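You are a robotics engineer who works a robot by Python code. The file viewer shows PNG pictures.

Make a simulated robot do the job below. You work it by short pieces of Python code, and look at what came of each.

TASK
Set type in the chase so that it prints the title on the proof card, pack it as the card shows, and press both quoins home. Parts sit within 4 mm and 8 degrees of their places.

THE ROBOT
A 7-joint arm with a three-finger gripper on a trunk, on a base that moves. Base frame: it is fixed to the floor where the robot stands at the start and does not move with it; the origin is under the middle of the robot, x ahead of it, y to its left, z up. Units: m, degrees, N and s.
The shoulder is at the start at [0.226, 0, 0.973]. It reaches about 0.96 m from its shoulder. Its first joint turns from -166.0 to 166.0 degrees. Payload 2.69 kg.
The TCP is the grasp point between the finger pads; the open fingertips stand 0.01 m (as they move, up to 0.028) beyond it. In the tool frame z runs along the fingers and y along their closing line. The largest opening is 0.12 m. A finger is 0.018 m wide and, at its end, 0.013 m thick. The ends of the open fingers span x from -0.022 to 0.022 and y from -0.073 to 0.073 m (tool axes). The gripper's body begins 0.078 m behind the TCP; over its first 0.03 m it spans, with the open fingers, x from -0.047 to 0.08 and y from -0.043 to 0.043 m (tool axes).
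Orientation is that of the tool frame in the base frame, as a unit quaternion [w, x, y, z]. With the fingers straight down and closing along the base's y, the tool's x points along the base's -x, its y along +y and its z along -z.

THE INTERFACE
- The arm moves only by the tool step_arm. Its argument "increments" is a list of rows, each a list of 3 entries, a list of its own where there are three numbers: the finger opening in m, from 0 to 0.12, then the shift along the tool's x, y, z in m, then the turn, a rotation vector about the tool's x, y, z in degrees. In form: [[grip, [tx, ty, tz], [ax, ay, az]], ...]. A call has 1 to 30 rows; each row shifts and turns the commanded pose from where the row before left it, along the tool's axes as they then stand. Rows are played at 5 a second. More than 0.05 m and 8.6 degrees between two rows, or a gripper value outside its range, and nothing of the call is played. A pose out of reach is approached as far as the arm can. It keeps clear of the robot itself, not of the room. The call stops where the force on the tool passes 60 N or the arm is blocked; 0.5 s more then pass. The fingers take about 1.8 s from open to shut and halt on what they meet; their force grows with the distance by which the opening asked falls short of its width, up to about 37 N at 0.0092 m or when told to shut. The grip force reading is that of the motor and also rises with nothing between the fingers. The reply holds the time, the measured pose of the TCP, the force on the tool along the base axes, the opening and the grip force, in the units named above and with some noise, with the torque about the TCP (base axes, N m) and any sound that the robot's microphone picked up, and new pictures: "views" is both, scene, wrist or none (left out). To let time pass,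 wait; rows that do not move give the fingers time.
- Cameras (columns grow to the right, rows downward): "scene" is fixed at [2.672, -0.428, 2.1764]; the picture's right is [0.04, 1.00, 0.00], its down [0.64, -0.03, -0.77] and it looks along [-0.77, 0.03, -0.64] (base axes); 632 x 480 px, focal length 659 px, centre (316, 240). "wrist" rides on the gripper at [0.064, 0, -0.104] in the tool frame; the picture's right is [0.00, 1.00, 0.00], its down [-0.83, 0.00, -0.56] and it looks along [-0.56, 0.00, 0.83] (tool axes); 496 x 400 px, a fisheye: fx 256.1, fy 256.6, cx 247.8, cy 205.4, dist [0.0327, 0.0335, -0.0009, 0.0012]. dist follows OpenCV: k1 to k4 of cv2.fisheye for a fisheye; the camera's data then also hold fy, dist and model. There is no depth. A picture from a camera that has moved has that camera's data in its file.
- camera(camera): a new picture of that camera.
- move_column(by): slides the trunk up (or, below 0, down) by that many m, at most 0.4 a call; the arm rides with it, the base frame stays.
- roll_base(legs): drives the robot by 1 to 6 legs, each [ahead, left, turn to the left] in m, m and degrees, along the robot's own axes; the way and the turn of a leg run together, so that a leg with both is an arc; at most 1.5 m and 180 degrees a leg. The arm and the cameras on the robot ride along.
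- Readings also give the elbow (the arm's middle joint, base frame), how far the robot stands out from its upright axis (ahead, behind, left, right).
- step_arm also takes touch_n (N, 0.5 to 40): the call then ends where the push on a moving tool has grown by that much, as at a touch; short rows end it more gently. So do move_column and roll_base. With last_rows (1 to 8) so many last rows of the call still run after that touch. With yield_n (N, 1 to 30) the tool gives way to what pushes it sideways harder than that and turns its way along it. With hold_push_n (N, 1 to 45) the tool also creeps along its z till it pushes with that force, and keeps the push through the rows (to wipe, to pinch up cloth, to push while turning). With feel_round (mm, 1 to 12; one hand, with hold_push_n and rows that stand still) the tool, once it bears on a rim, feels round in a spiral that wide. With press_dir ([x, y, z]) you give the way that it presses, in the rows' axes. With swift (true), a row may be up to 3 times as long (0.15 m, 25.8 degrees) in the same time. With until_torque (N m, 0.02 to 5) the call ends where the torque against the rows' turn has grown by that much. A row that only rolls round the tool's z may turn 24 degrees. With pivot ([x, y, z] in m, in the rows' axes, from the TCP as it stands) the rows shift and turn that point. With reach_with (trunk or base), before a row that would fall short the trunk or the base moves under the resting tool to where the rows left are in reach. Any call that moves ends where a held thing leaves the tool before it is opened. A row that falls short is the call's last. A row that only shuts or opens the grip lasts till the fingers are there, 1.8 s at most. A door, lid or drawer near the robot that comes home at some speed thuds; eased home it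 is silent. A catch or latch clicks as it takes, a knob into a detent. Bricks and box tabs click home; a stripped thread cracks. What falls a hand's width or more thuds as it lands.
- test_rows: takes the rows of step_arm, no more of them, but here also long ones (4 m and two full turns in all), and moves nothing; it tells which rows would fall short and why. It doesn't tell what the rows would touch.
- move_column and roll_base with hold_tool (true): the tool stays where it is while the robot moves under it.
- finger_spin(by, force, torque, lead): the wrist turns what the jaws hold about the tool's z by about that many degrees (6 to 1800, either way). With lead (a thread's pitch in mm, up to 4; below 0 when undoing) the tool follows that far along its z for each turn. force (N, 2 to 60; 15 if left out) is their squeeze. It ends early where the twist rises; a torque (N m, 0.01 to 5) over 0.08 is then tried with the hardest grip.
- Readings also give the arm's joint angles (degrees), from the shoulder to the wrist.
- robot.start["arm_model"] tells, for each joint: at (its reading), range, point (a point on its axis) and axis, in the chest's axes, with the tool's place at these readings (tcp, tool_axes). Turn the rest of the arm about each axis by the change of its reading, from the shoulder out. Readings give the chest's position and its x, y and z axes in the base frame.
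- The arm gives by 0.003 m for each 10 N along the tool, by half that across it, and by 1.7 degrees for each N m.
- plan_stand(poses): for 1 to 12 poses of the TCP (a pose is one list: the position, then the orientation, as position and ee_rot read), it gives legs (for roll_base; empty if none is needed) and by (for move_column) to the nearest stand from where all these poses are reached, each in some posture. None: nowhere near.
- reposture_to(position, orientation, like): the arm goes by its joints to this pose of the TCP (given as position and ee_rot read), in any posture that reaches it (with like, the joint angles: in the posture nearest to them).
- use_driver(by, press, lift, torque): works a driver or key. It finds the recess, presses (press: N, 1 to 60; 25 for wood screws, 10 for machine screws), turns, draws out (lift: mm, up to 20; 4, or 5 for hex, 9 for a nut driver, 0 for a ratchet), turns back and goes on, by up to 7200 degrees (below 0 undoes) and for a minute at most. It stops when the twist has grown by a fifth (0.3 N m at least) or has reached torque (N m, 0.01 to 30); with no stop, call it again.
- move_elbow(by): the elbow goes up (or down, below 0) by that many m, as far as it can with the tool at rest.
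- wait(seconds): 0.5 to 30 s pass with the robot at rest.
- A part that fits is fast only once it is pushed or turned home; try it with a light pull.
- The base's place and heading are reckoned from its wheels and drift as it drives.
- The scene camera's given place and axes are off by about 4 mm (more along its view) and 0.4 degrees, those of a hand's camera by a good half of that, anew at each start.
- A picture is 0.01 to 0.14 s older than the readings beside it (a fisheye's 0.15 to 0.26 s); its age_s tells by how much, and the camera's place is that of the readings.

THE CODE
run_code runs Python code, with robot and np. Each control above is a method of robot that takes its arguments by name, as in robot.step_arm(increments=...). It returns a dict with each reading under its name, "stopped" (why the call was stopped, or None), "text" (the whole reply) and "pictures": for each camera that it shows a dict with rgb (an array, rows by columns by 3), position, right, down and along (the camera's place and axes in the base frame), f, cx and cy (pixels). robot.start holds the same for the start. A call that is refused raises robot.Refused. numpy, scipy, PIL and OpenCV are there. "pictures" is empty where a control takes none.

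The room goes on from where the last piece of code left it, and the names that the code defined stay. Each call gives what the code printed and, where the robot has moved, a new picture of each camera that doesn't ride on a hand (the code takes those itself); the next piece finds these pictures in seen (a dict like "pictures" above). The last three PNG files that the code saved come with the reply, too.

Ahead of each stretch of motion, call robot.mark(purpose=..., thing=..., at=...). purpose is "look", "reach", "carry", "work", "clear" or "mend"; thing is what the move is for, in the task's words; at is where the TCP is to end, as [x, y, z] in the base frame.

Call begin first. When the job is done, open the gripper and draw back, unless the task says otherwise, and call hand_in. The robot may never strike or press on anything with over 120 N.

Request:
begin()

```text
The code runs in /workdir/runs/start0.
time_s: 0.0
position: [0.429, 0.3269, 1.0238]
ee_rot: [0.0, 0.001, 1.0, -0.001]
wrist_force: [0.1, 0.6, 0.0]
ft_torque: [0.0, -0.02, 0.0]
opening: 0.1201
grasp_force: 0.1
joint angles: [2.8, 112.2, -59.9, 108.2, -57.9, 108.8, -63.1]
elbow: [0.555, 0.0166, 1.1243]
trunk travel left (down, up): [-0.55, 0.063]
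robot x, y, heading: [0.003, 0.0016, -0.1]
stands out: [0.629, 0.306, 0.408, 0.306]
chest position: [0.1264, -0.001, 0.9734]
chest axes: [[1.0, 0.0, 0.0], [0.0, 1.0, 0.0], [0.0, 0.0, 1.0]]
at 0 s; pictures: scene
```

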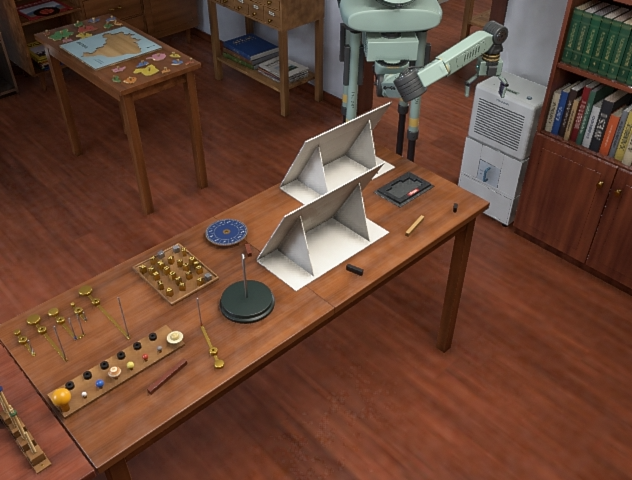

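```python
from PIL import Image
import cv2
s=robot.start
for k,v in s.items():
    if k!='pictures': print(k,v)
for k,v in s['pictures'].items():
    print(k,{a:b for a,b in v.items() if a!='rgb'})
im=s['pictures']['scene']['rgb']
Image.fromarray(im[80:320,240:520]).resize((1120,960),Image.LANCZOS).save('a.png')
r=robot.camera(camera='wrist')
w=r['pictures']['wrist']
print({a:b for a,b in w.items() if a!='rgb'})
Image.fromarray(w['rgb']).resize((992,800),Image.LANCZOS).save('b.png')
```

```text
stopped None
text time_s: 0.0
position: [0.429, 0.3269, 1.0238]
ee_rot: [0.0, 0.001, 1.0, -0.001]
wrist_force: [0.1, 0.6, 0.0]
ft_torque: [0.0, -0.02, 0.0]
opening: 0.1201
grasp_force: 0.1
joint angles: [2.8, 112.2, -59.9, 108.2, -57.9, 108.8, -63.1]
elbow: [0.555, 0.0166, 1.1243]
trunk travel left (down, up): [-0.55, 0.063]
robot x, y, heading: [0.003, 0.0016, -0.1]
stands out: [0.629, 0.306, 0.408, 0.306]
chest position: [0.1264, -0.001, 0.9734]
chest axes: [[1.0, 0.0, 0.0], [0.0, 1.0, 0.0], [0.0, 0.0, 1.0]]
time_s 0.0
position [0.429, 0.3269, 1.0238]
ee_rot [0.0, 0.001, 1.0, -0.001]
wrist_force [0.1, 0.6, 0.0]
ft_torque [0.0, -0.02, 0.0]
opening 0.1201
grasp_force 0.1
joint angles [2.8, 112.2, -59.9, 108.2, -57.9, 108.8, -63.1]
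elbow [0.555, 0.0166, 1.1243]
trunk travel left (down, up) [-0.55, 0.063]
robot x, y, heading [0.003, 0.0016, -0.1]
stands out [0.629, 0.306, 0.408, 0.306]
chest position [0.1264, -0.001, 0.9734]
chest axes [[1.0, 0.0, 0.0], [0.0, 1.0, 0.0], [0.0, 0.0, 1.0]]
arm_model {'at': [2.78, 112.19, -59.92, 108.16, -57.87, 108.83, -63.11], 'range': [[-164.0, 164.0], [-66.0, 124.0], [-147.0, 147.0], [2.0, 147.0], [-164.0, 164.0], [-115.0, 115.0], [-172.0, 172.0]], 'point': [[0.1, 0.0, 0.1], [0.1, 0.0, 0.0], [0.1999, -0.0048, 0.0408], [0.4278, 0.0147, 0.1523], [0.4078, 0.12, 0.2073], [0.303, 0.3266, 0.2865], [0.303, 0.3266, 0.2165]], 'axis': [[0.0, 0.0, -1.0], [-0.0485, -0.9988, 0.0], [0.9249, -0.0449, 0.3776], [-0.3507, -0.4848, 0.8012], [-0.4281, 0.8439, 0.3233], [-0.8919, -0.4523, -0.0003], [0.0, 0.0006, -1.0]], 'slides': [False, False, False, False, False, False, False], 'tcp': [0.303, 0.3267, 0.0511], 'tool_axes': [[-1.0, -0.0001, 0.0], [-0.0001, 1.0, 0.0006], [0.0, 0.0006, -1.0]]}
scene {'position': array([ 2.672 , -0.428 ,  2.1764]), 'right': array([0.0392, 0.9992, 0.    ]), 'down': array([ 0.6378, -0.025 , -0.7698]), 'along': array([-0.7692,  0.0302, -0.6382]), 'f': 659.4, 'cx': 316.0, 'cy': 240.0, 'age_s': 0.074}
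wrist {'position': array([0.3641, 0.3268, 1.1284]), 'right': array([-3.2e-03,  1.0e+00,  3.0e-04]), 'down': array([0.8304, 0.0025, 0.5571]), 'along': array([ 0.5571,  0.002 , -0.8304]), 'f': 256.1, 'cx': 247.8, 'cy': 205.4, 'fy': 256.6, 'dist': array([ 0.0327,  0.0335, -0.0009,  0.0012]), 'model': 'fisheye', 'age_s': 0.219}
{'position': array([0.3641, 0.3268, 1.1284]), 'right': array([-3.2e-03,  1.0e+00,  3.0e-04]), 'down': array([0.8304, 0.0025, 0.5571]), 'along': array([ 0.5571,  0.002 , -0.8304]), 'f': 256.1, 'cx': 247.8, 'cy': 205.4, 'fy': 256.6, 'dist': array([ 0.0327,  0.0335, -0.0009,  0.0012]), 'model': 'fisheye', 'age_s': 0.219}
at 0 s; pictures: a.png, b.png
```

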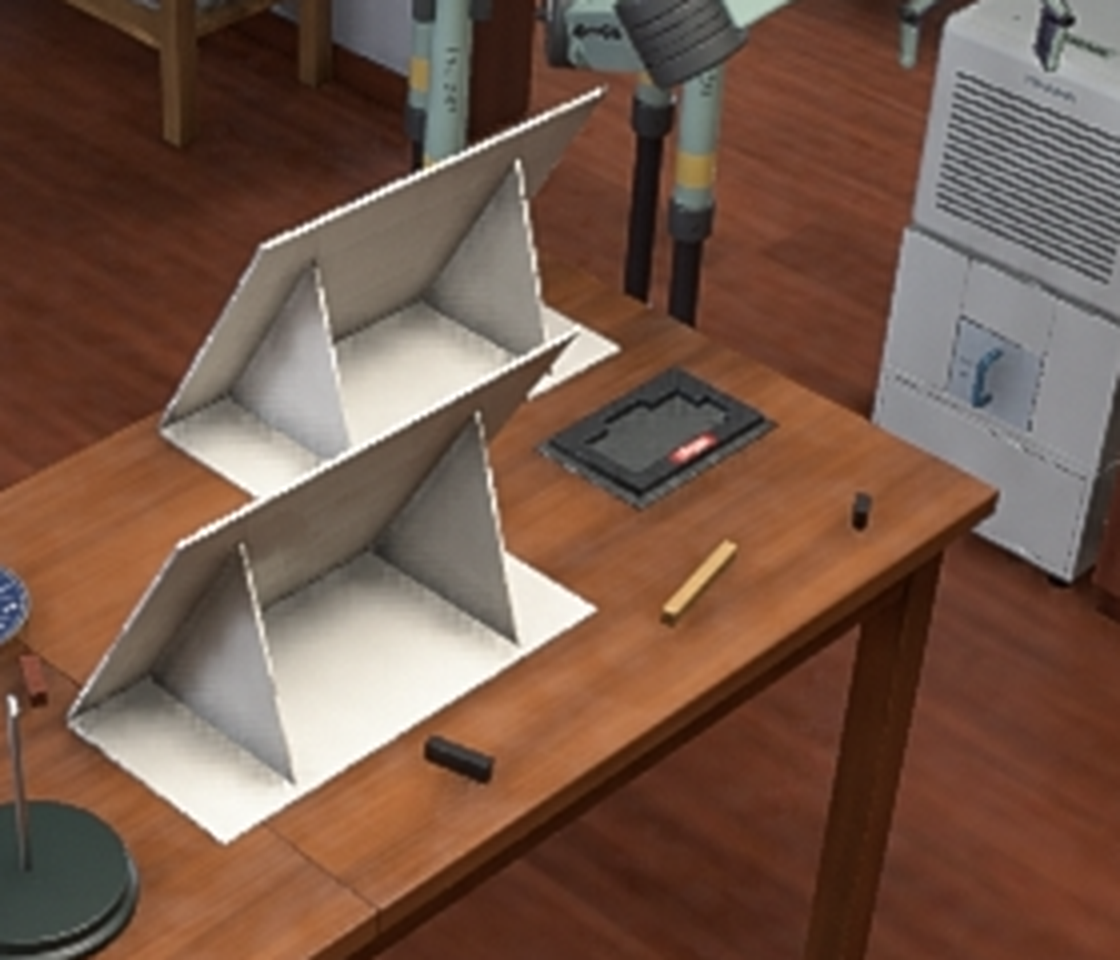

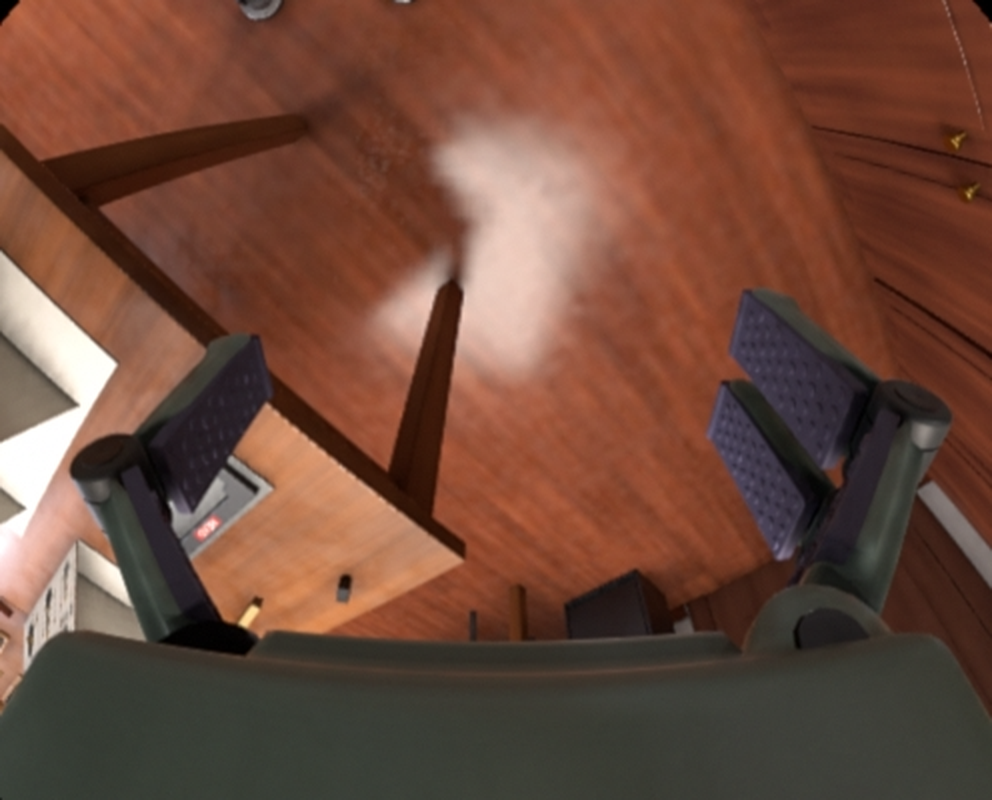

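```python
from scipy.spatial.transform import Rotation as Rot
def ray(c,u,v):
    if c.get('model')=='fisheye':
        x=(u-c['cx'])/c['f']; y=(v-c['cy'])/c['fy']
        td=np.hypot(x,y); t=td; k=c['dist']
        for _ in range(20):
            f=t*(1+k[0]*t**2+k[1]*t**4+k[2]*t**6+k[3]*t**8)-td
            df=1+3*k[0]*t**2+5*k[1]*t**4+7*k[2]*t**6+9*k[3]*t**8
            t-=f/df
        if td<1e-9: d=np.array([0,0,1.])
        else: d=np.array([np.sin(t)*x/td,np.sin(t)*y/td,np.cos(t)])
    else:
        d=np.array([(u-c['cx'])/c['f'],(v-c['cy'])/c['f'],1.]); d/=np.linalg.norm(d)
    return np.array(c['position']), d[0]*np.array(c['right'])+d[1]*np.array(c['down'])+d[2]*np.array(c['along'])
def proj(c,P):
    P=np.asarray(P,float); q=P-np.array(c['position'])
    x=q@np.array(c['right']); y=q@np.array(c['down']); z=q@np.array(c['along'])
    if c.get('model')=='fisheye':
        r=np.hypot(x,y); t=np.arctan2(r,z); k=c['dist']
        td=t*(1+k[0]*t**2+k[1]*t**4+k[2]*t**6+k[3]*t**8)
        r=np.maximum(r,1e-12)
        return np.stack([c['cx']+c['f']*td*x/r,c['cy']+c['fy']*td*y/r],-1)
    return np.stack([c['cx']+c['f']*x/z,c['cy']+c['f']*y/z],-1)
def onz(c,u,v,z):
    o,d=ray(c,u,v); return o+d*(z-o[2])/d[2]
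def tri(obs):
    A=np.zeros((3,3)); b=np.zeros(3)
    for c,u,v in obs:
        o,d=ray(c,u,v); M=np.eye(3)-np.outer(d,d); A+=M; b+=M@o
    P=np.linalg.solve(A,b)
    return P,[np.round(proj(c,P)-[u,v],1) for c,u,v in obs]
np.set_printoptions(precision=4,suppress=True,linewidth=150)
S0=s['pictures']['scene']; W0=w
def sc(x,y): return (240+(x+.5)/4-.5,80+(y+.5)/4-.5)
print(tri([(S0,*sc(997,494)),(W0,232,279)]))
print(tri([(S0,*sc(778,424)),(W0,136.5,244)]))
print(tri([(S0,*sc(620,348)),(W0,58,182)]))
print(tri([(S0,*sc(862,508)),(W0,172,294)]))
print(tri([(S0,*sc(693,449)),(W0,103.5,263.5)]))
Image.fromarray(im).resize((1264,960),Image.LANCZOS).save('a.png')
```

```text
(array([0.7918, 0.281 , 0.7683]), [array([ 4. , -0.2]), array([-6.2, -1.8])])
(array([0.6924, 0.0958, 0.775 ]), [array([2.7, 1. ]), array([-5.2, -0.8])])
(array([ 0.5523, -0.0366,  0.7693]), [array([1.3, 1.1]), array([-3.4, -0.3])])
(array([0.835 , 0.1447, 0.7855]), [array([3.2, 0.6]), array([-4.8, -1. ])])
(array([0.7455, 0.0053, 0.7869]), [array([2.1, 1.1]), array([-3.8, -0.4])])
at 0 s; pictures: a.png
```

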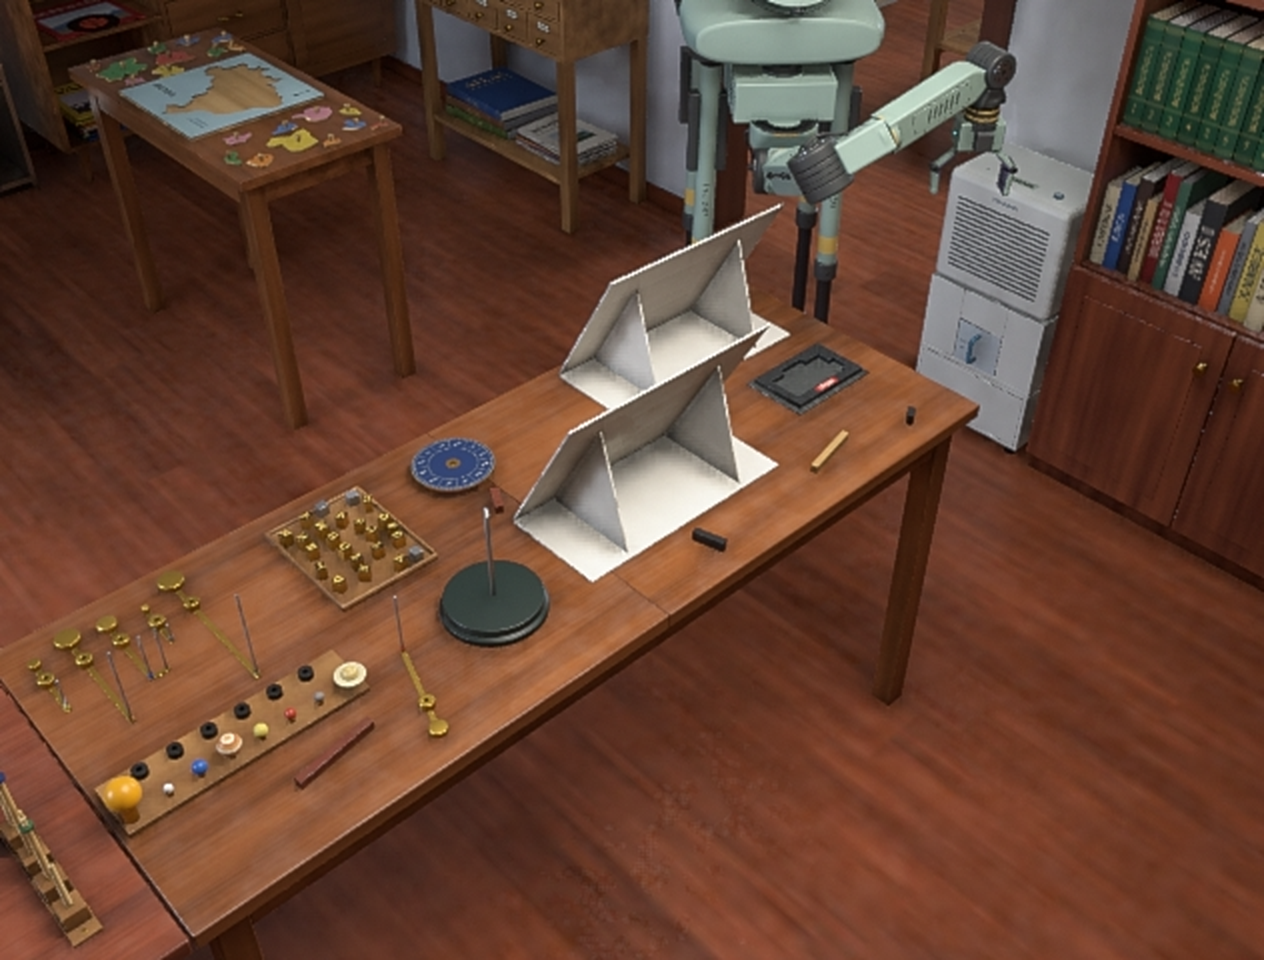

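```python
def ortho(c,x0,x1,y0,y1,z,res=0.001,rgb=None):
    # picture: up = +x, left = +y
    xs=np.arange(x1,x0,-res); ys=np.arange(y1,y0,-res)
    X,Y=np.meshgrid(xs,ys,indexing='ij')
    P=np.stack([X,Y,np.full_like(X,z)],-1)
    uv=proj(c,P).astype(np.float32)
    return cv2.remap(c['rgb'] if rgb is None else rgb,uv[...,0],uv[...,1],cv2.INTER_CUBIC)
ims=[robot.camera(camera='scene')['pictures']['scene']['rgb'].astype(float) for _ in range(8)]
avg=np.mean(ims,0).clip(0,255).astype(np.uint8)
o=ortho(S0,-0.1,2.0,-1.4,0.7,0.765,0.002,avg)
for x in np.arange(0,2.0,0.2):
    r_=int((2.0-x)/0.002); cv2.line(o,(0,r_),(o.shape[1],r_),(0,255,255),1); cv2.putText(o,'%.1f'%x,(2,r_-2),0,0.5,(255,255,255),1)
for y in np.arange(-1.2,0.7,0.2):
    c_=int((0.7-y)/0.002); cv2.line(o,(c_,0),(c_,o.shape[0]),(0,255,255),1); cv2.putText(o,'%.1f'%y,(c_+2,12),0,0.5,(255,255,255),1)
Image.fromarray(o).save('a.png')
Image.fromarray(avg[220:400,120:300]).resize((1080,1080),Image.LANCZOS).save('b.png')
```

```text
at 0 s; pictures: a.png, b.png
```

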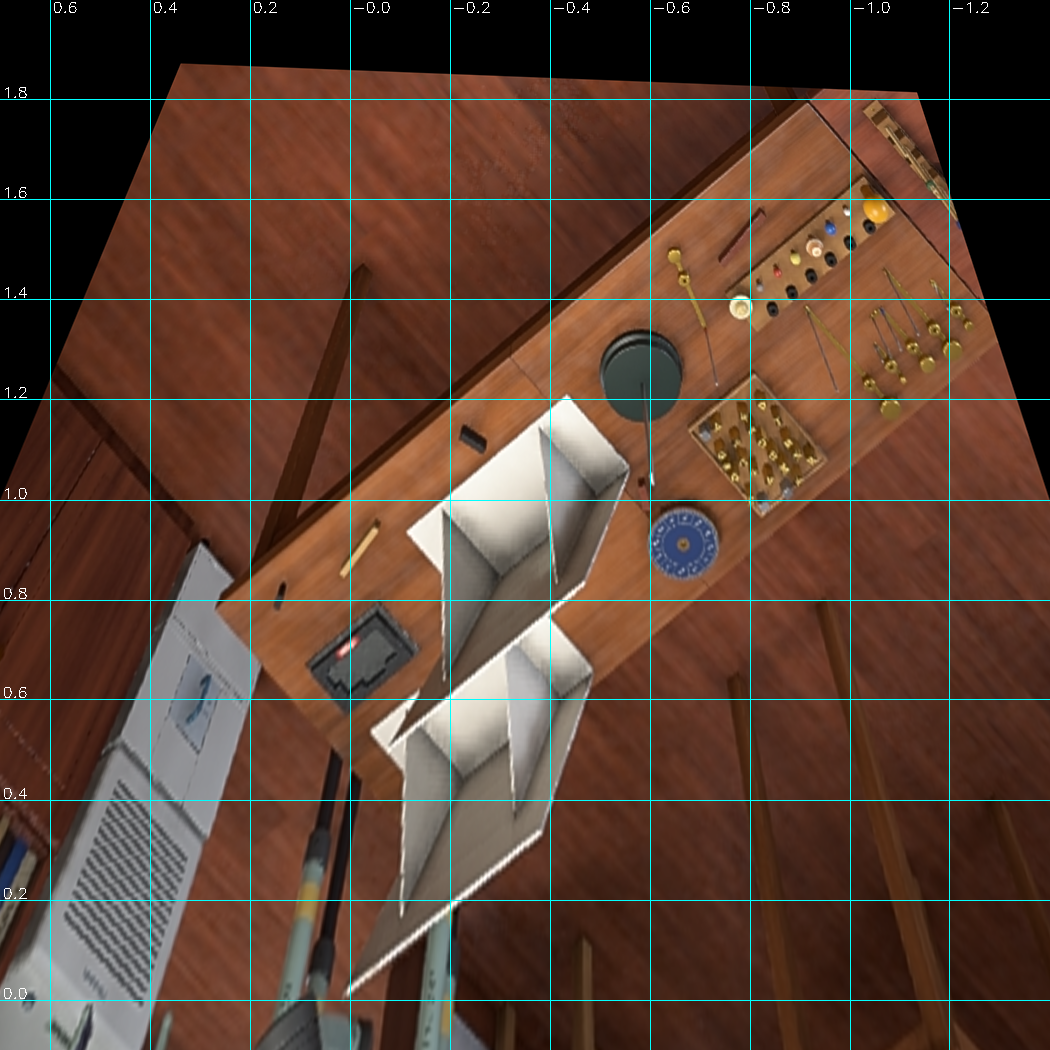

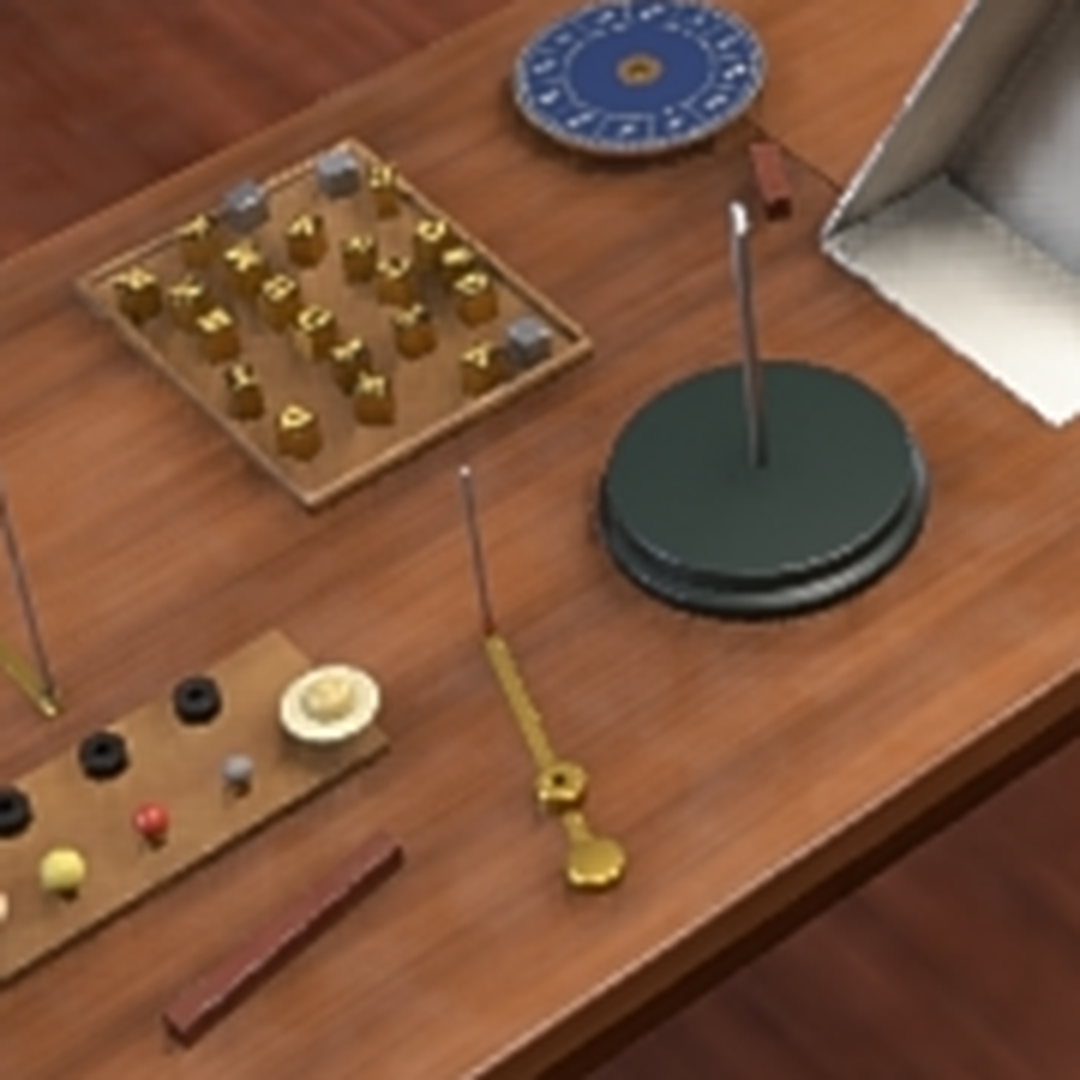

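```python
def h(x,y): return ((x+.5)/2-.5,(y+.5)/2-.5)
ZT=0.765
C0=onz(S0,*sc(997,494),ZT); C1=onz(S0,*h(193,938),ZT)
U=(C1-C0); U/=np.linalg.norm(U); V=np.array([-U[1],U[0],0])
print(C0,C1,U,V,np.degrees(np.arctan2(V[1],V[0])))
def T(P): P=np.asarray(P); return np.array([(P-C0)@U,(P-C0)@V,P[2]])
def B(u,v,z): p=C0+u*U+v*V; p[2]=z; return p
def onu(c,x,y,u):
    o,d=ray(c,x,y); return o+d*((C0+u*U-o)@U)/(d@U)
for n,p in dict(c2fr=(68,720),c2br=(228,843),c2bl=(597,608),c1fr=(160,432),c1bl=(620,348),ch1=(538,450),ch2=(640,507),ch3=(778,424)).items():
    P=onz(S0,*sc(*p),ZT); print(n,P,T(P))
u2r=T(onz(S0,*sc(68,720),ZT))[0]; u2l=T(onz(S0,*sc(597,608),ZT))[0]
u1r=T(onz(S0,*sc(160,432),ZT))[0]; u1l=T(onz(S0,*sc(620,348),ZT))[0]
print(T(onu(S0,*sc(180,545),u2r)),T(onu(S0,*sc(577,333),u2l)),T(onu(S0,*sc(262,245),u1r)),T(onu(S0,*sc(605,90),u1l)))
print('front edge',T(onz(S0,*h(0,652),ZT)),T(onz(S0,*h(555,372),ZT)))
for n,p in dict(puz1=(298,427),puz2=(405,377),puz3=(152,309),cat1=(568,232),cat2=(640,202),cat3=(437,160),wall=(683,222),leg=(889,704),deh=(1015,452),deh2=(918,375),book=(1030,465),book2=(1263,590)).items():
    P=onz(S0,*h(*p),0); print(n,P,T(P))
for p in [(303,124),(452,283),(260,8)]:
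    P=onz(W0,*h(*p),0); print(P,T(P))
print('table edge in wrist',[T(onz(W0,*h(*p),ZT)) for p in [(0,145),(100,240),(465,558)]])
print('robot',T([0,0,0]))
```

```text
[0.7876 0.2682 0.765 ] [ 1.7973 -0.9136  0.765 ] [ 0.6496 -0.7603  0.    ] [0.7603 0.6496 0.    ] 40.5096962419209
c2fr [ 1.0628 -0.5572  0.765 ] [ 0.8063 -0.3269  0.765 ]
c2br [ 1.2108 -0.4302  0.765 ] [ 0.8058 -0.1319  0.765 ]
c2bl [ 0.936  -0.1114  0.765 ] [ 0.385  -0.1338  0.765 ]
c1fr [ 0.6614 -0.4841  0.765 ] [ 0.49   -0.5846  0.765 ]
c1bl [ 0.5378 -0.0394  0.765 ] [ 0.0716 -0.3897  0.765 ]
ch1 [ 0.7038 -0.1369  0.765 ] [ 0.2535 -0.3269  0.765 ]
ch2 [ 0.7945 -0.0552  0.765 ] [ 0.2503 -0.2049  0.765 ]
ch3 [0.6711 0.0908 0.765 ] [ 0.0591 -0.2038  0.765 ]
[ 0.8063 -0.1756  1.029 ] [ 0.385  -0.1797  1.0204] [ 0.49   -0.4392  1.0297] [ 0.0716 -0.4346  1.0242]
front edge [ 1.5352 -0.6059  0.765 ] [ 0.4886 -0.5998  0.765 ]
puz1 [-0.2145 -1.2248  0.    ] [ 0.4841 -1.7317  0.    ]
puz2 [-0.4394 -0.9561  0.    ] [ 0.1338 -1.7282  0.    ]
puz3 [-0.8324 -1.7652  0.    ] [ 0.4936 -2.5525  0.    ]
cat1 [-1.2615 -0.4896  0.    ] [-0.755  -2.0502  0.    ]
cat2 [-1.463  -0.2397  0.    ] [-1.0758 -2.041   0.    ]
cat3 [-1.8148 -0.9676  0.    ] [-0.7509 -2.7813  0.    ]
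wall [-1.315  -0.1004  0.    ] [-1.0856 -1.838   0.    ]
leg [0.8217 0.1958 0.    ] [ 0.0772 -0.0211  0.    ]
deh [-0.0298  0.6944  0.    ] [-0.855  -0.3446  0.    ]
deh2 [-0.3918  0.51    0.    ] [-0.95   -0.7397  0.    ]
book [0.0261 0.7193 0.    ] [-0.8377 -0.286   0.    ]
book2 [0.5099 1.14   0.    ] [-0.8432  0.3551  0.    ]
[ 0.3855 -0.0849  0.    ] [ 0.0072 -0.5351  0.    ]
[0.7647 0.2264 0.    ] [ 0.0169 -0.0446  0.    ]
[ 0.1275 -0.1584  0.    ] [-0.1045 -0.779   0.    ]
table edge in wrist [array([-0.0181, -0.5735,  0.765 ]), array([-0.0209, -0.4437,  0.765 ]), array([-0.0116,  0.0267,  0.765 ])]
robot [-0.3077 -0.773   0.    ]
at 0 s; pictures: none, as the robot has not moved
```

```python
def wavg(n=8,cam='wrist'):
    ps=[robot.camera(camera=cam)['pictures'][cam] for _ in range(n)]
    c=dict(ps[-1]); c['rgb']=np.mean([p['rgb'].astype(float) for p in ps],0).round().clip(0,255).astype(np.uint8)
    for k in ['position','right','down','along']: c[k]=np.mean([p[k] for p in ps],0)
    return c
def plane(c,P0,ex,ey,w,hh,res):
    # P0 top-left, ex right, ey down
    a=np.arange(0,w,res); b=np.arange(0,hh,res)
    A,Bb=np.meshgrid(a,b)
    P=P0+A[...,None]*ex+Bb[...,None]*ey
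    uv=proj(c,P).astype(np.float32)
    return cv2.remap(c['rgb'],uv[...,0],uv[...,1],cv2.INTER_CUBIC)
W0=wavg()
S0=dict(S0); S0['rgb']=avg
Image.fromarray(W0['rgb'][200:350,0:200]).resize((1200,900),Image.LANCZOS).save('a.png')
Image.fromarray(plane(S0,B(0.0,0.0,0.775),U,-V,0.4,0.4,0.0005)).save('b.png')
Image.fromarray(avg[0:180,320:520]).resize((1000,900),Image.LANCZOS).save('c.png')
```

```text
at 0 s; pictures: a.png, b.png, c.png
```

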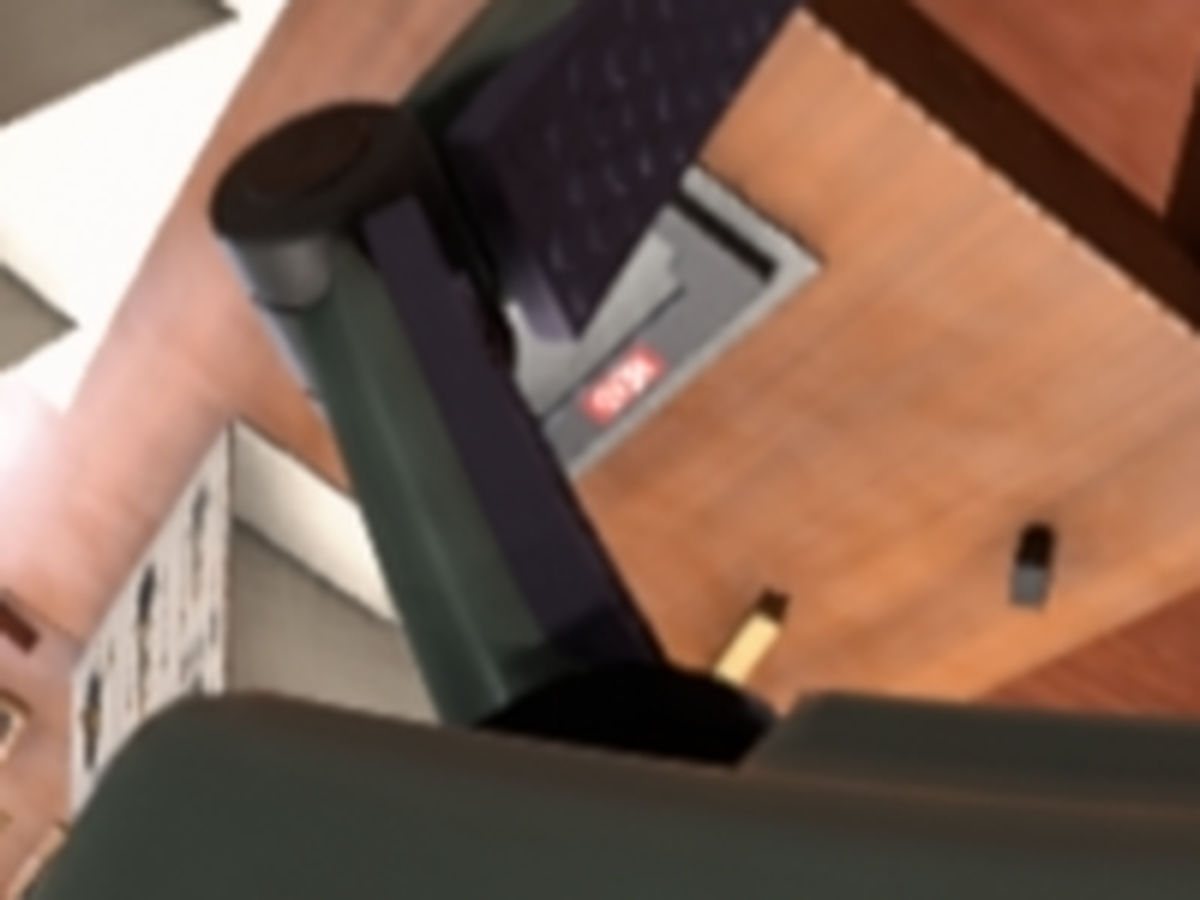

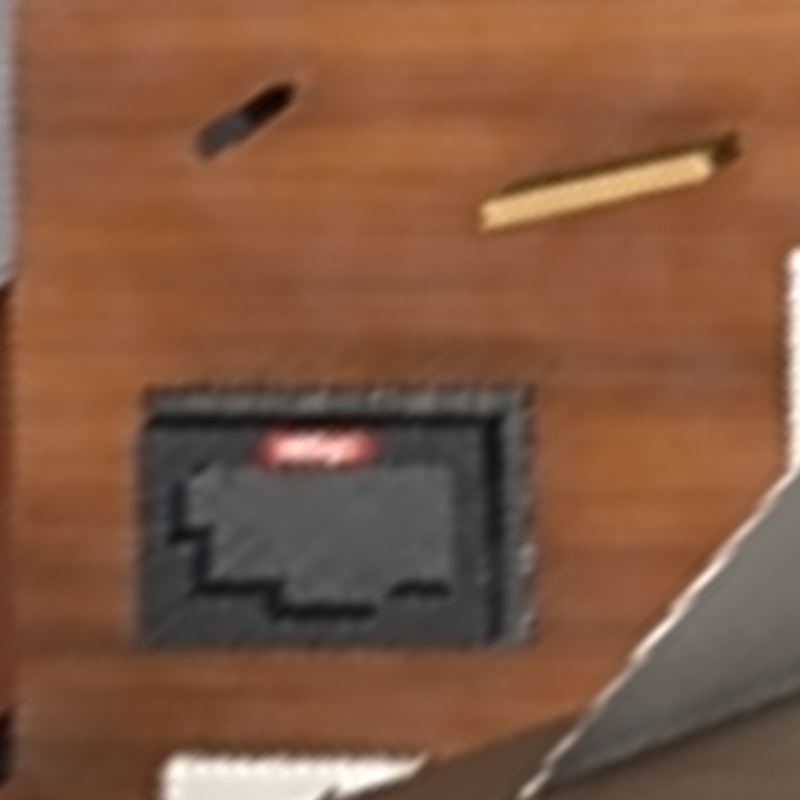

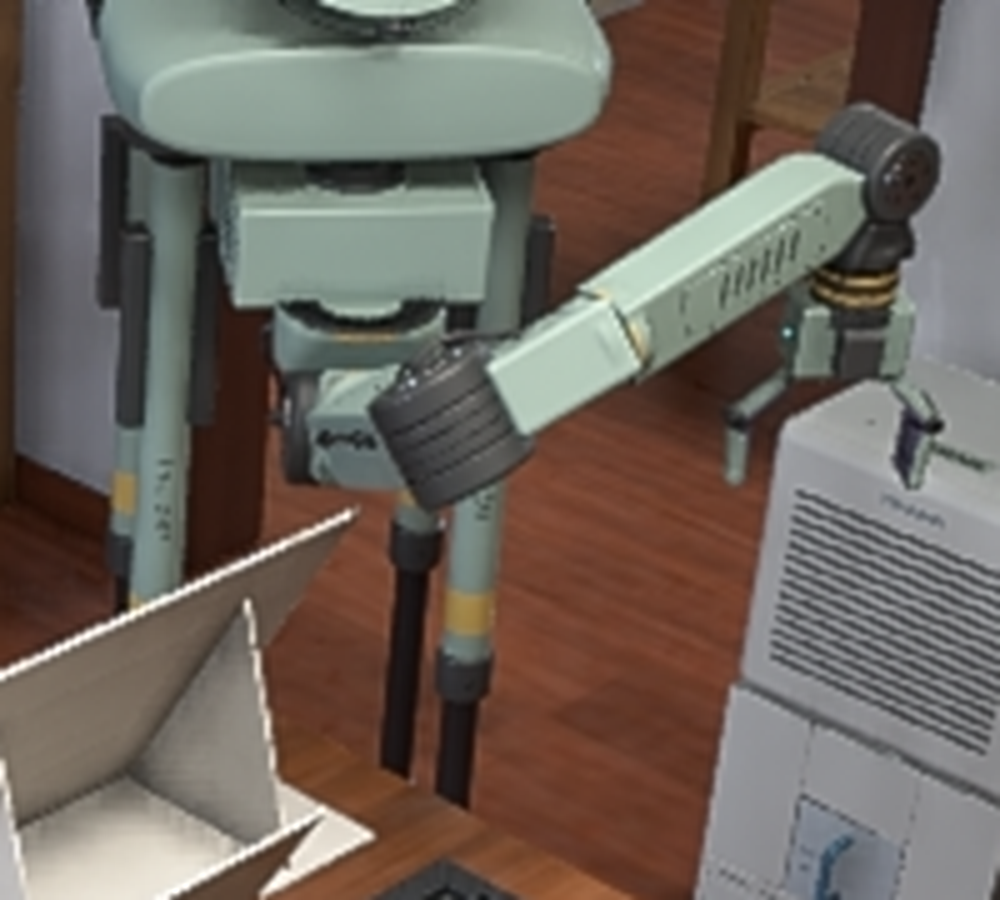

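```python
AM=robot.start['arm_model']
AT=np.array(AM['at']); PT=np.array(AM['point']); AX=np.array(AM['axis']); AX/=np.linalg.norm(AX,axis=1)[:,None]
RNG=np.array(AM['range'])
R0=Rot.from_matrix(np.array(AM['tool_axes']).T).as_matrix()
def fk(q):
    R=np.eye(3); t=np.zeros(3); pts=[]; axs=[]
    for i in range(7):
        p=R@PT[i]+t; a=R@AX[i]; pts.append(p); axs.append(a)
        Ri=Rot.from_rotvec(a*np.radians(q[i]-AT[i])).as_matrix()
        R=Ri@R; t=Ri@(t-p)+p
    return R@np.array(AM['tcp'])+t, R@R0, np.array(pts), np.array(axs)
p,R,pts,axs=fk(np.zeros(7)); print(p); print(R); print(pts); print(axs)
r=robot.test_rows(increments=[[0.12,[0,0,-0.05],[0,-8,0]]]); print(r)
def q2R(q): return Rot.from_quat([q[1],q[2],q[3],q[0]]).as_matrix()
def R2q(R): q=Rot.from_matrix(R).as_quat(); return [float(q[3]),float(q[0]),float(q[1]),float(q[2])]
ZZ=np.array([0,0,1.])
def Rdown(a=0,tilt=0):
    # a: heading of the hand (deg, left positive) relative to V; camera sits behind; tilt: fingers forward
    f=np.cos(np.radians(a))*V-np.sin(np.radians(a))*U
    x=-f; z=-ZZ; y=np.cross(z,x)
    R=np.stack([x,y,z],1)
    return R@Rot.from_rotvec([0,-np.radians(tilt),0]).as_matrix()
print(Rdown(0),Rdown(0,30))
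poses=[list(B(0.155,-0.265,0.79))+R2q(Rdown(0)),list(B(1.04,-0.47,0.79))+R2q(Rdown(0))]
print(robot.plan_stand(poses=[[float(x) for x in p] for p in poses]))
```

```text
[ 0.1    -0.     -0.9555]
[[-1.     -0.0001  0.    ]
 [-0.0001  1.     -0.0001]
 [-0.     -0.0001 -1.    ]]
[[ 0.1     0.      0.1   ]
 [ 0.1     0.      0.    ]
 [ 0.1     0.0001 -0.108 ]
 [ 0.1352  0.0001 -0.36  ]
 [ 0.1     0.     -0.4752]
 [ 0.1     0.     -0.7201]
 [ 0.1     0.     -0.7901]]
[[ 0.      0.     -1.    ]
 [-0.     -1.      0.    ]
 [-0.0001  0.     -1.    ]
 [-0.0001 -1.      0.0001]
 [ 0.     -0.0001 -1.    ]
 [-0.     -1.      0.0001]
 [ 0.     -0.0001 -1.    ]]
{'stopped': None, 'text': 'every row is in reach', 'every row is in reach': '', 'pictures': {}}
[[-0.7603 -0.6496  0.    ]
 [-0.6496  0.7603  0.    ]
 [ 0.      0.     -1.    ]] [[-0.6584 -0.6496  0.3801]
 [-0.5625  0.7603  0.3248]
 [-0.5     0.     -0.866 ]]
{'stopped': None, 'text': 'legs: [[0.375, -0.525, 0.0]]\nby: 0.0', 'legs': [[0.375, -0.525, 0.0]], 'by': 0.0, 'pictures': {}}
at 0 s; pictures: scene
```

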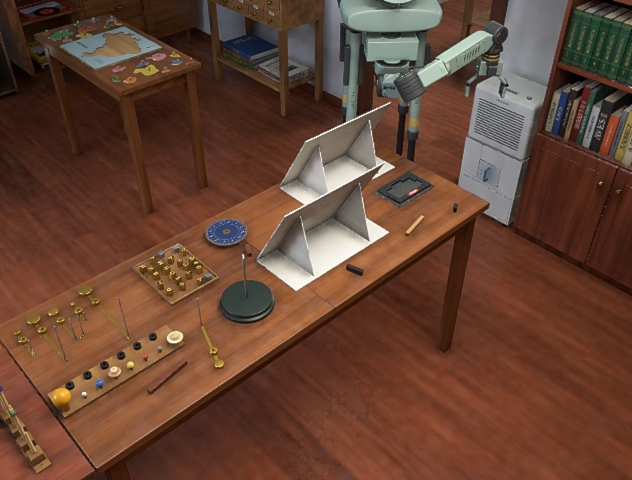

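```python
ST=dict(robot.start)
def upd(r):
    global ST
    for k,v in r.items():
        if k not in('pictures',): ST[k]=v
    return r
def arm_pts():
    q=np.array(ST['joint angles']); p,R,pts,_=fk(q)
    A=np.array(ST['chest axes']).T; c=np.array(ST['chest position'])
    return (A@pts.T).T+c
def status(r=None):
    P=np.array(ST['position']); R=q2R(ST['ee_rot'])
    f=-R[:,0]; a=np.degrees(np.arctan2(-(f@U),f@V)); tilt=np.degrees(np.arccos(np.clip(-R[2,2],-1,1)))
    bx=ST['robot x, y, heading']
    print('t',ST['time_s'],'stop',ST['stopped'],'TCP',T(P),'a %.1f tilt %.1f'%(a,tilt),'open',ST['opening'],'gf',ST['grasp_force'],'F',ST['wrist_force'])
    print('  q',ST['joint angles'],'elbow',T(ST['elbow']),'sh',T(arm_pts()[1]),'base',T([bx[0],bx[1],0])[:2],round(bx[2]-HV,1))
    if r is not None:
        for l in r['text'].split('\n'):
            if 'sound' in l or 'short' in l or 'heard' in l: print('  !!',l)
HV=np.degrees(np.arctan2(V[1],V[0]))
def legs_to(wps):
    x,y,hd=ST['robot x, y, heading']; out=[]
    for u,v,a in wps:
        P=B(u,v,0); th=np.radians(HV+a-hd); c_,s_=np.cos(np.radians(hd)),np.sin(np.radians(hd))
        d=np.array([c_*(P[0]-x)+s_*(P[1]-y),-s_*(P[0]-x)+c_*(P[1]-y)])
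        if abs(th)>1e-4:
            M=np.array([[np.sin(th),-(1-np.cos(th))],[1-np.cos(th),np.sin(th)]])/th; d=np.linalg.solve(M,d)
        out.append([float(d[0]),float(d[1]),float(np.degrees(th))]); x,y,hd=P[0],P[1],HV+a
    return out
L=legs_to([(0.05,-1.07,0),(0.61,-1.07,0)]); print(L)
robot.mark(purpose='look',thing='proof card',at=[float(x) for x in B(0.283,-0.64,1.085)])
r=upd(robot.move_column(by=0.06)); status(r)
r=upd(robot.roll_base(legs=L)); status(r); print(r['text'])
W1=wavg(); Image.fromarray(W1['rgb'][::-1,::-1]).resize((1240,1000),Image.LANCZOS).save('a.png')
```

```text
[[-0.16109334710366938, -0.4483495643248626, 40.6096962419209], [-5.551115123125783e-17, -0.56, 0.0]]
t 1.3 stop None TCP [-0.2783 -0.2344  1.0841] a -40.6 tilt 0.1 open 0.1201 gf 0.0 F [-0.1, 0.0, -0.2]
  q [2.8, 112.1, -60.0, 108.2, -57.9, 108.8, -63.1] elbow [ 0.0396 -0.3439  1.1843] sh [-0.1605 -0.6008  1.0327] base [-0.307  -0.7697] -40.6
t 9.7 stop None TCP [ 0.2741 -0.6391  1.0844] a 1.3 tilt 0.0 open 0.1201 gf 0.1 F [-0.9, -0.2, -0.4]
  q [2.8, 112.2, -59.9, 108.2, -57.9, 108.8, -63.1] elbow [ 0.583  -0.5083  1.1859] sh [ 0.6039 -0.8344  1.0337] base [ 0.6086 -1.0626] 1.3
time_s: 9.7
position: [0.4798, -0.3554, 1.0844]
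ee_rot: [0.0, -0.357, 0.934, 0.0]
wrist_force: [-0.9, -0.2, -0.4]
ft_torque: [-0.01, 0.04, 0.0]
opening: 0.1201
grasp_force: 0.1
joint angles: [2.8, 112.2, -59.9, 108.2, -57.9, 108.8, -63.1]
elbow: [0.7799, -0.5053, 1.1859]
trunk travel left (down, up): [-0.61, 0.003]
robot x, y, heading: [0.3751, -0.8848, 41.8]
stands out: [0.629, 0.306, 0.408, 0.306]
chest position: [0.471, -0.7997, 1.0337]
chest axes: [[0.7452, 0.6669, 0.0], [-0.6669, 0.7452, 0.0008], [0.0006, -0.0006, 1.0]]
at 10 s; pictures: scene, a.png
```

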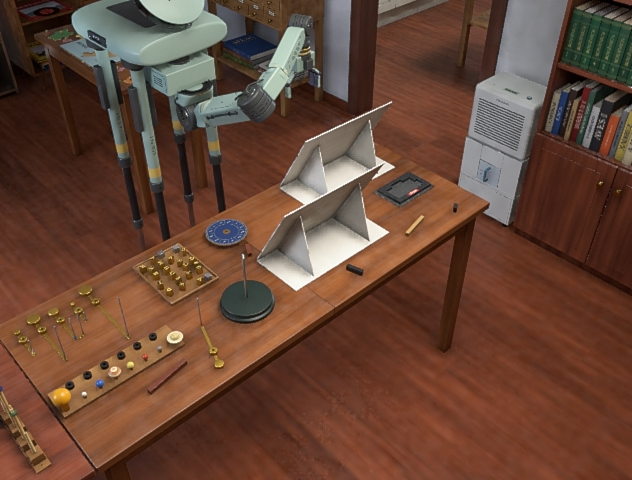

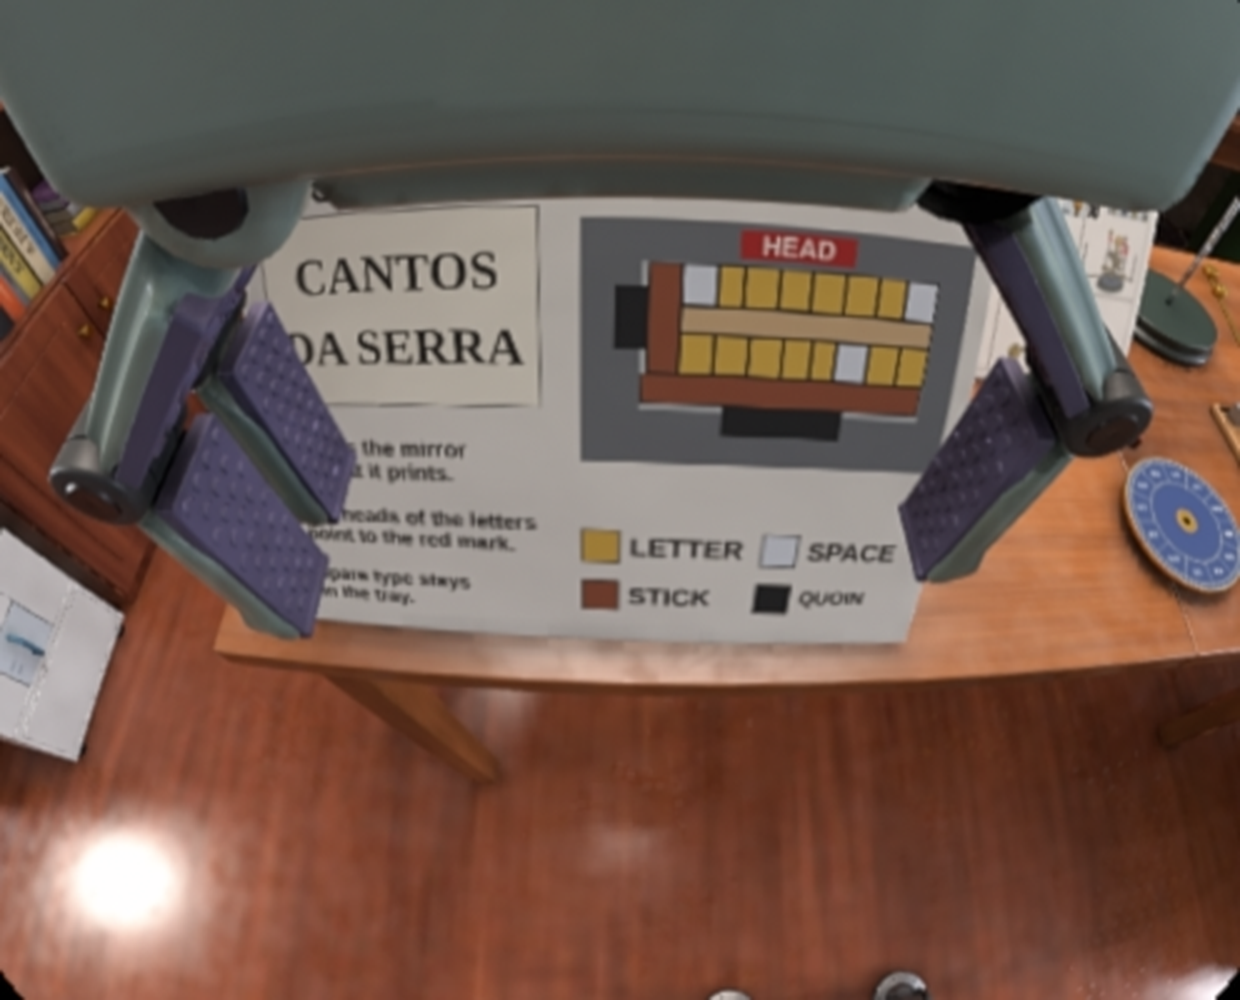

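```python
W1=wavg(16)
top=B(0.06,-0.437,1.03); bot=B(0.06,-0.585,0.765); ey=(bot-top); Lc=np.linalg.norm(ey); ey/=Lc
o=plane(W1,top-0.01*ey,U,ey,0.46,Lc+0.03,0.00033)
Image.fromarray(o).save('a.png')
Image.fromarray(W1['rgb'][::-1,::-1][75:195,225:400]).resize((1400,960),Image.LANCZOS).save('b.png')
```

```text
at 10 s; pictures: a.png, b.png
```

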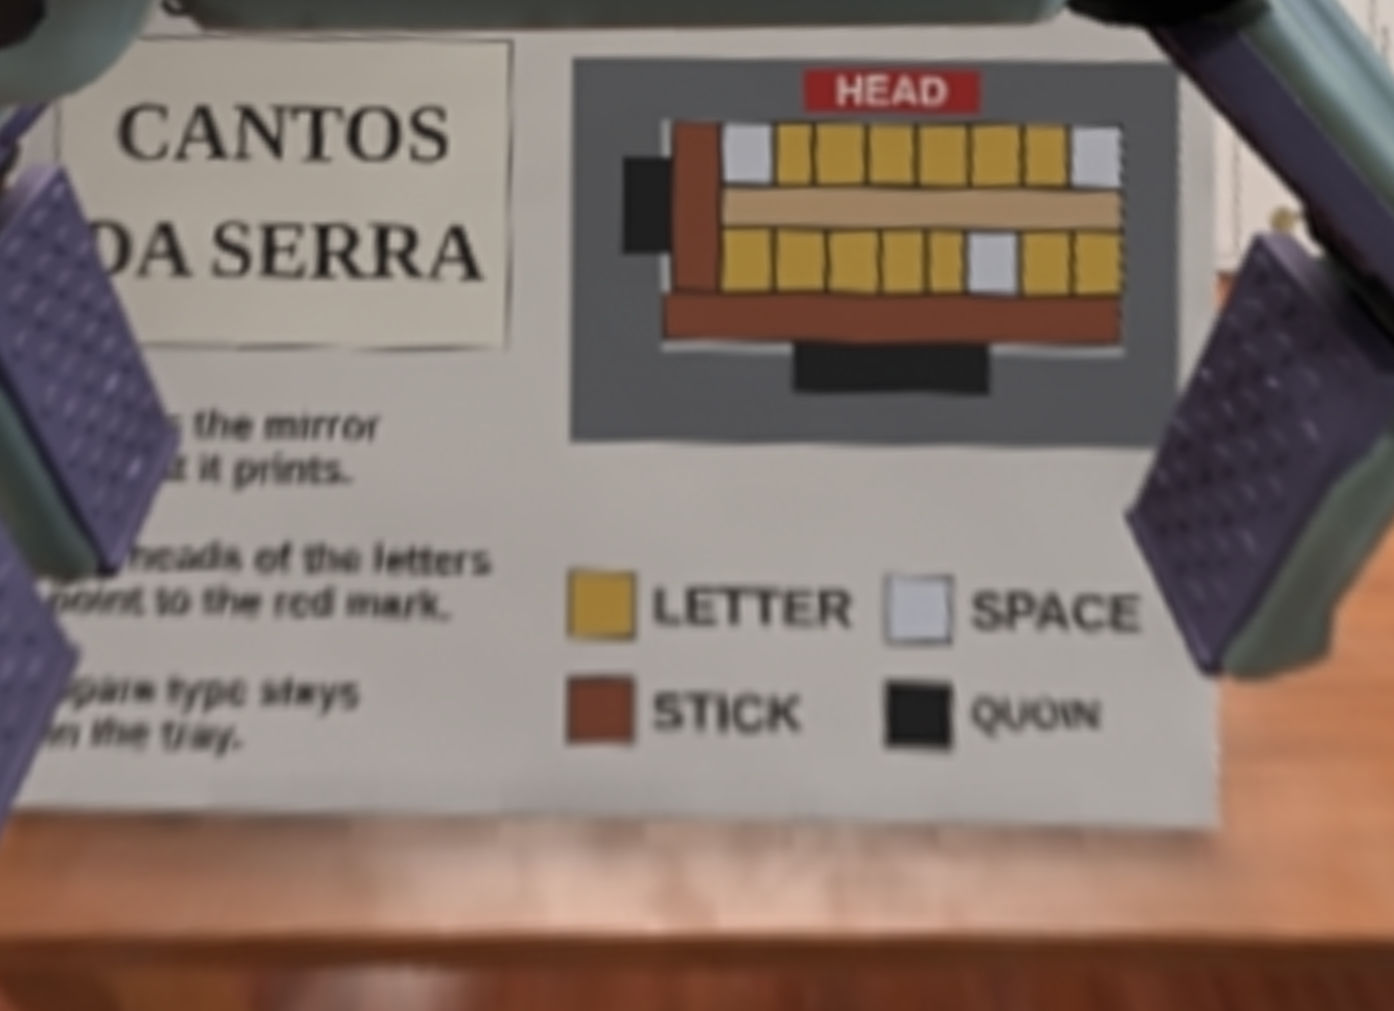

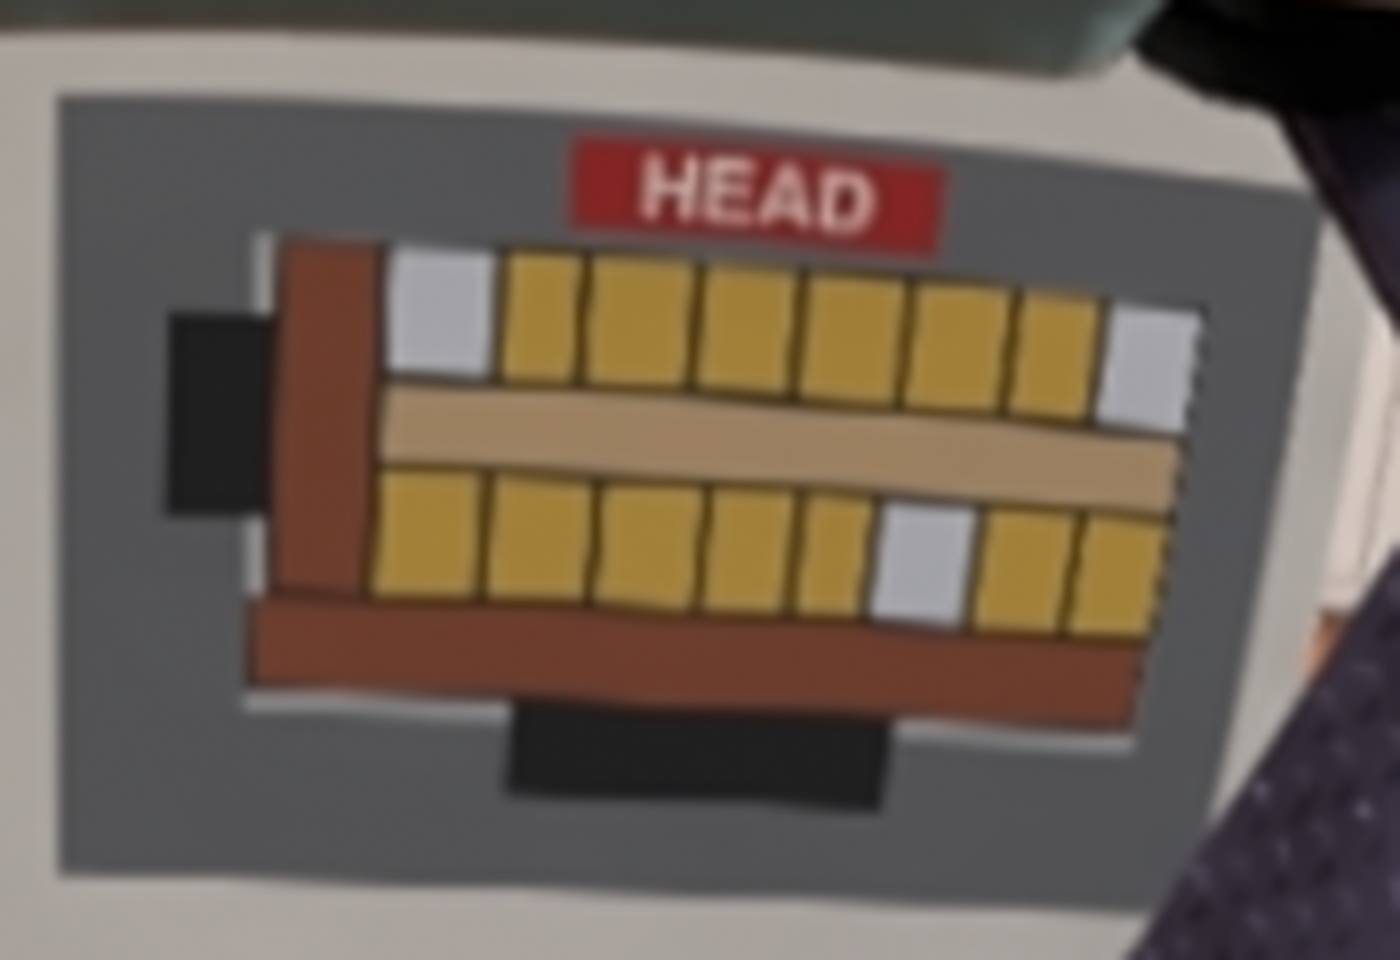

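```python
S1=wavg(8,'scene')
Image.fromarray(S1['rgb'][0:260,60:340]).resize((1120,1040),Image.LANCZOS).save('a.png')
Image.fromarray(S0['rgb'][0:200,320:460]).resize((700,1000),Image.LANCZOS).save('b.png')
def torobot(c,pose):
    x,y,hd=pose; R=Rot.from_euler('z',hd,degrees=True).as_matrix(); c=dict(c)
    c['position']=R.T@(np.array(c['position'])-[x,y,0])
    for k in['right','down','along']: c[k]=R.T@np.array(c[k])
    return c
P0=robot.start['robot x, y, heading']; P1=ST['robot x, y, heading']
Wr=torobot(W1,P1)
for p in [(730,995),(900,985)]:
    u_=495-((p[0]+.5)/2.5-.5); v_=399-((p[1]+.5)/2.5-.5); print(onz(Wr,u_,v_,0.05))
```

```text
[0.1514 0.1495 0.05  ]
[ 0.1369 -0.1381  0.05  ]
at 10 s; pictures: a.png, b.png
```

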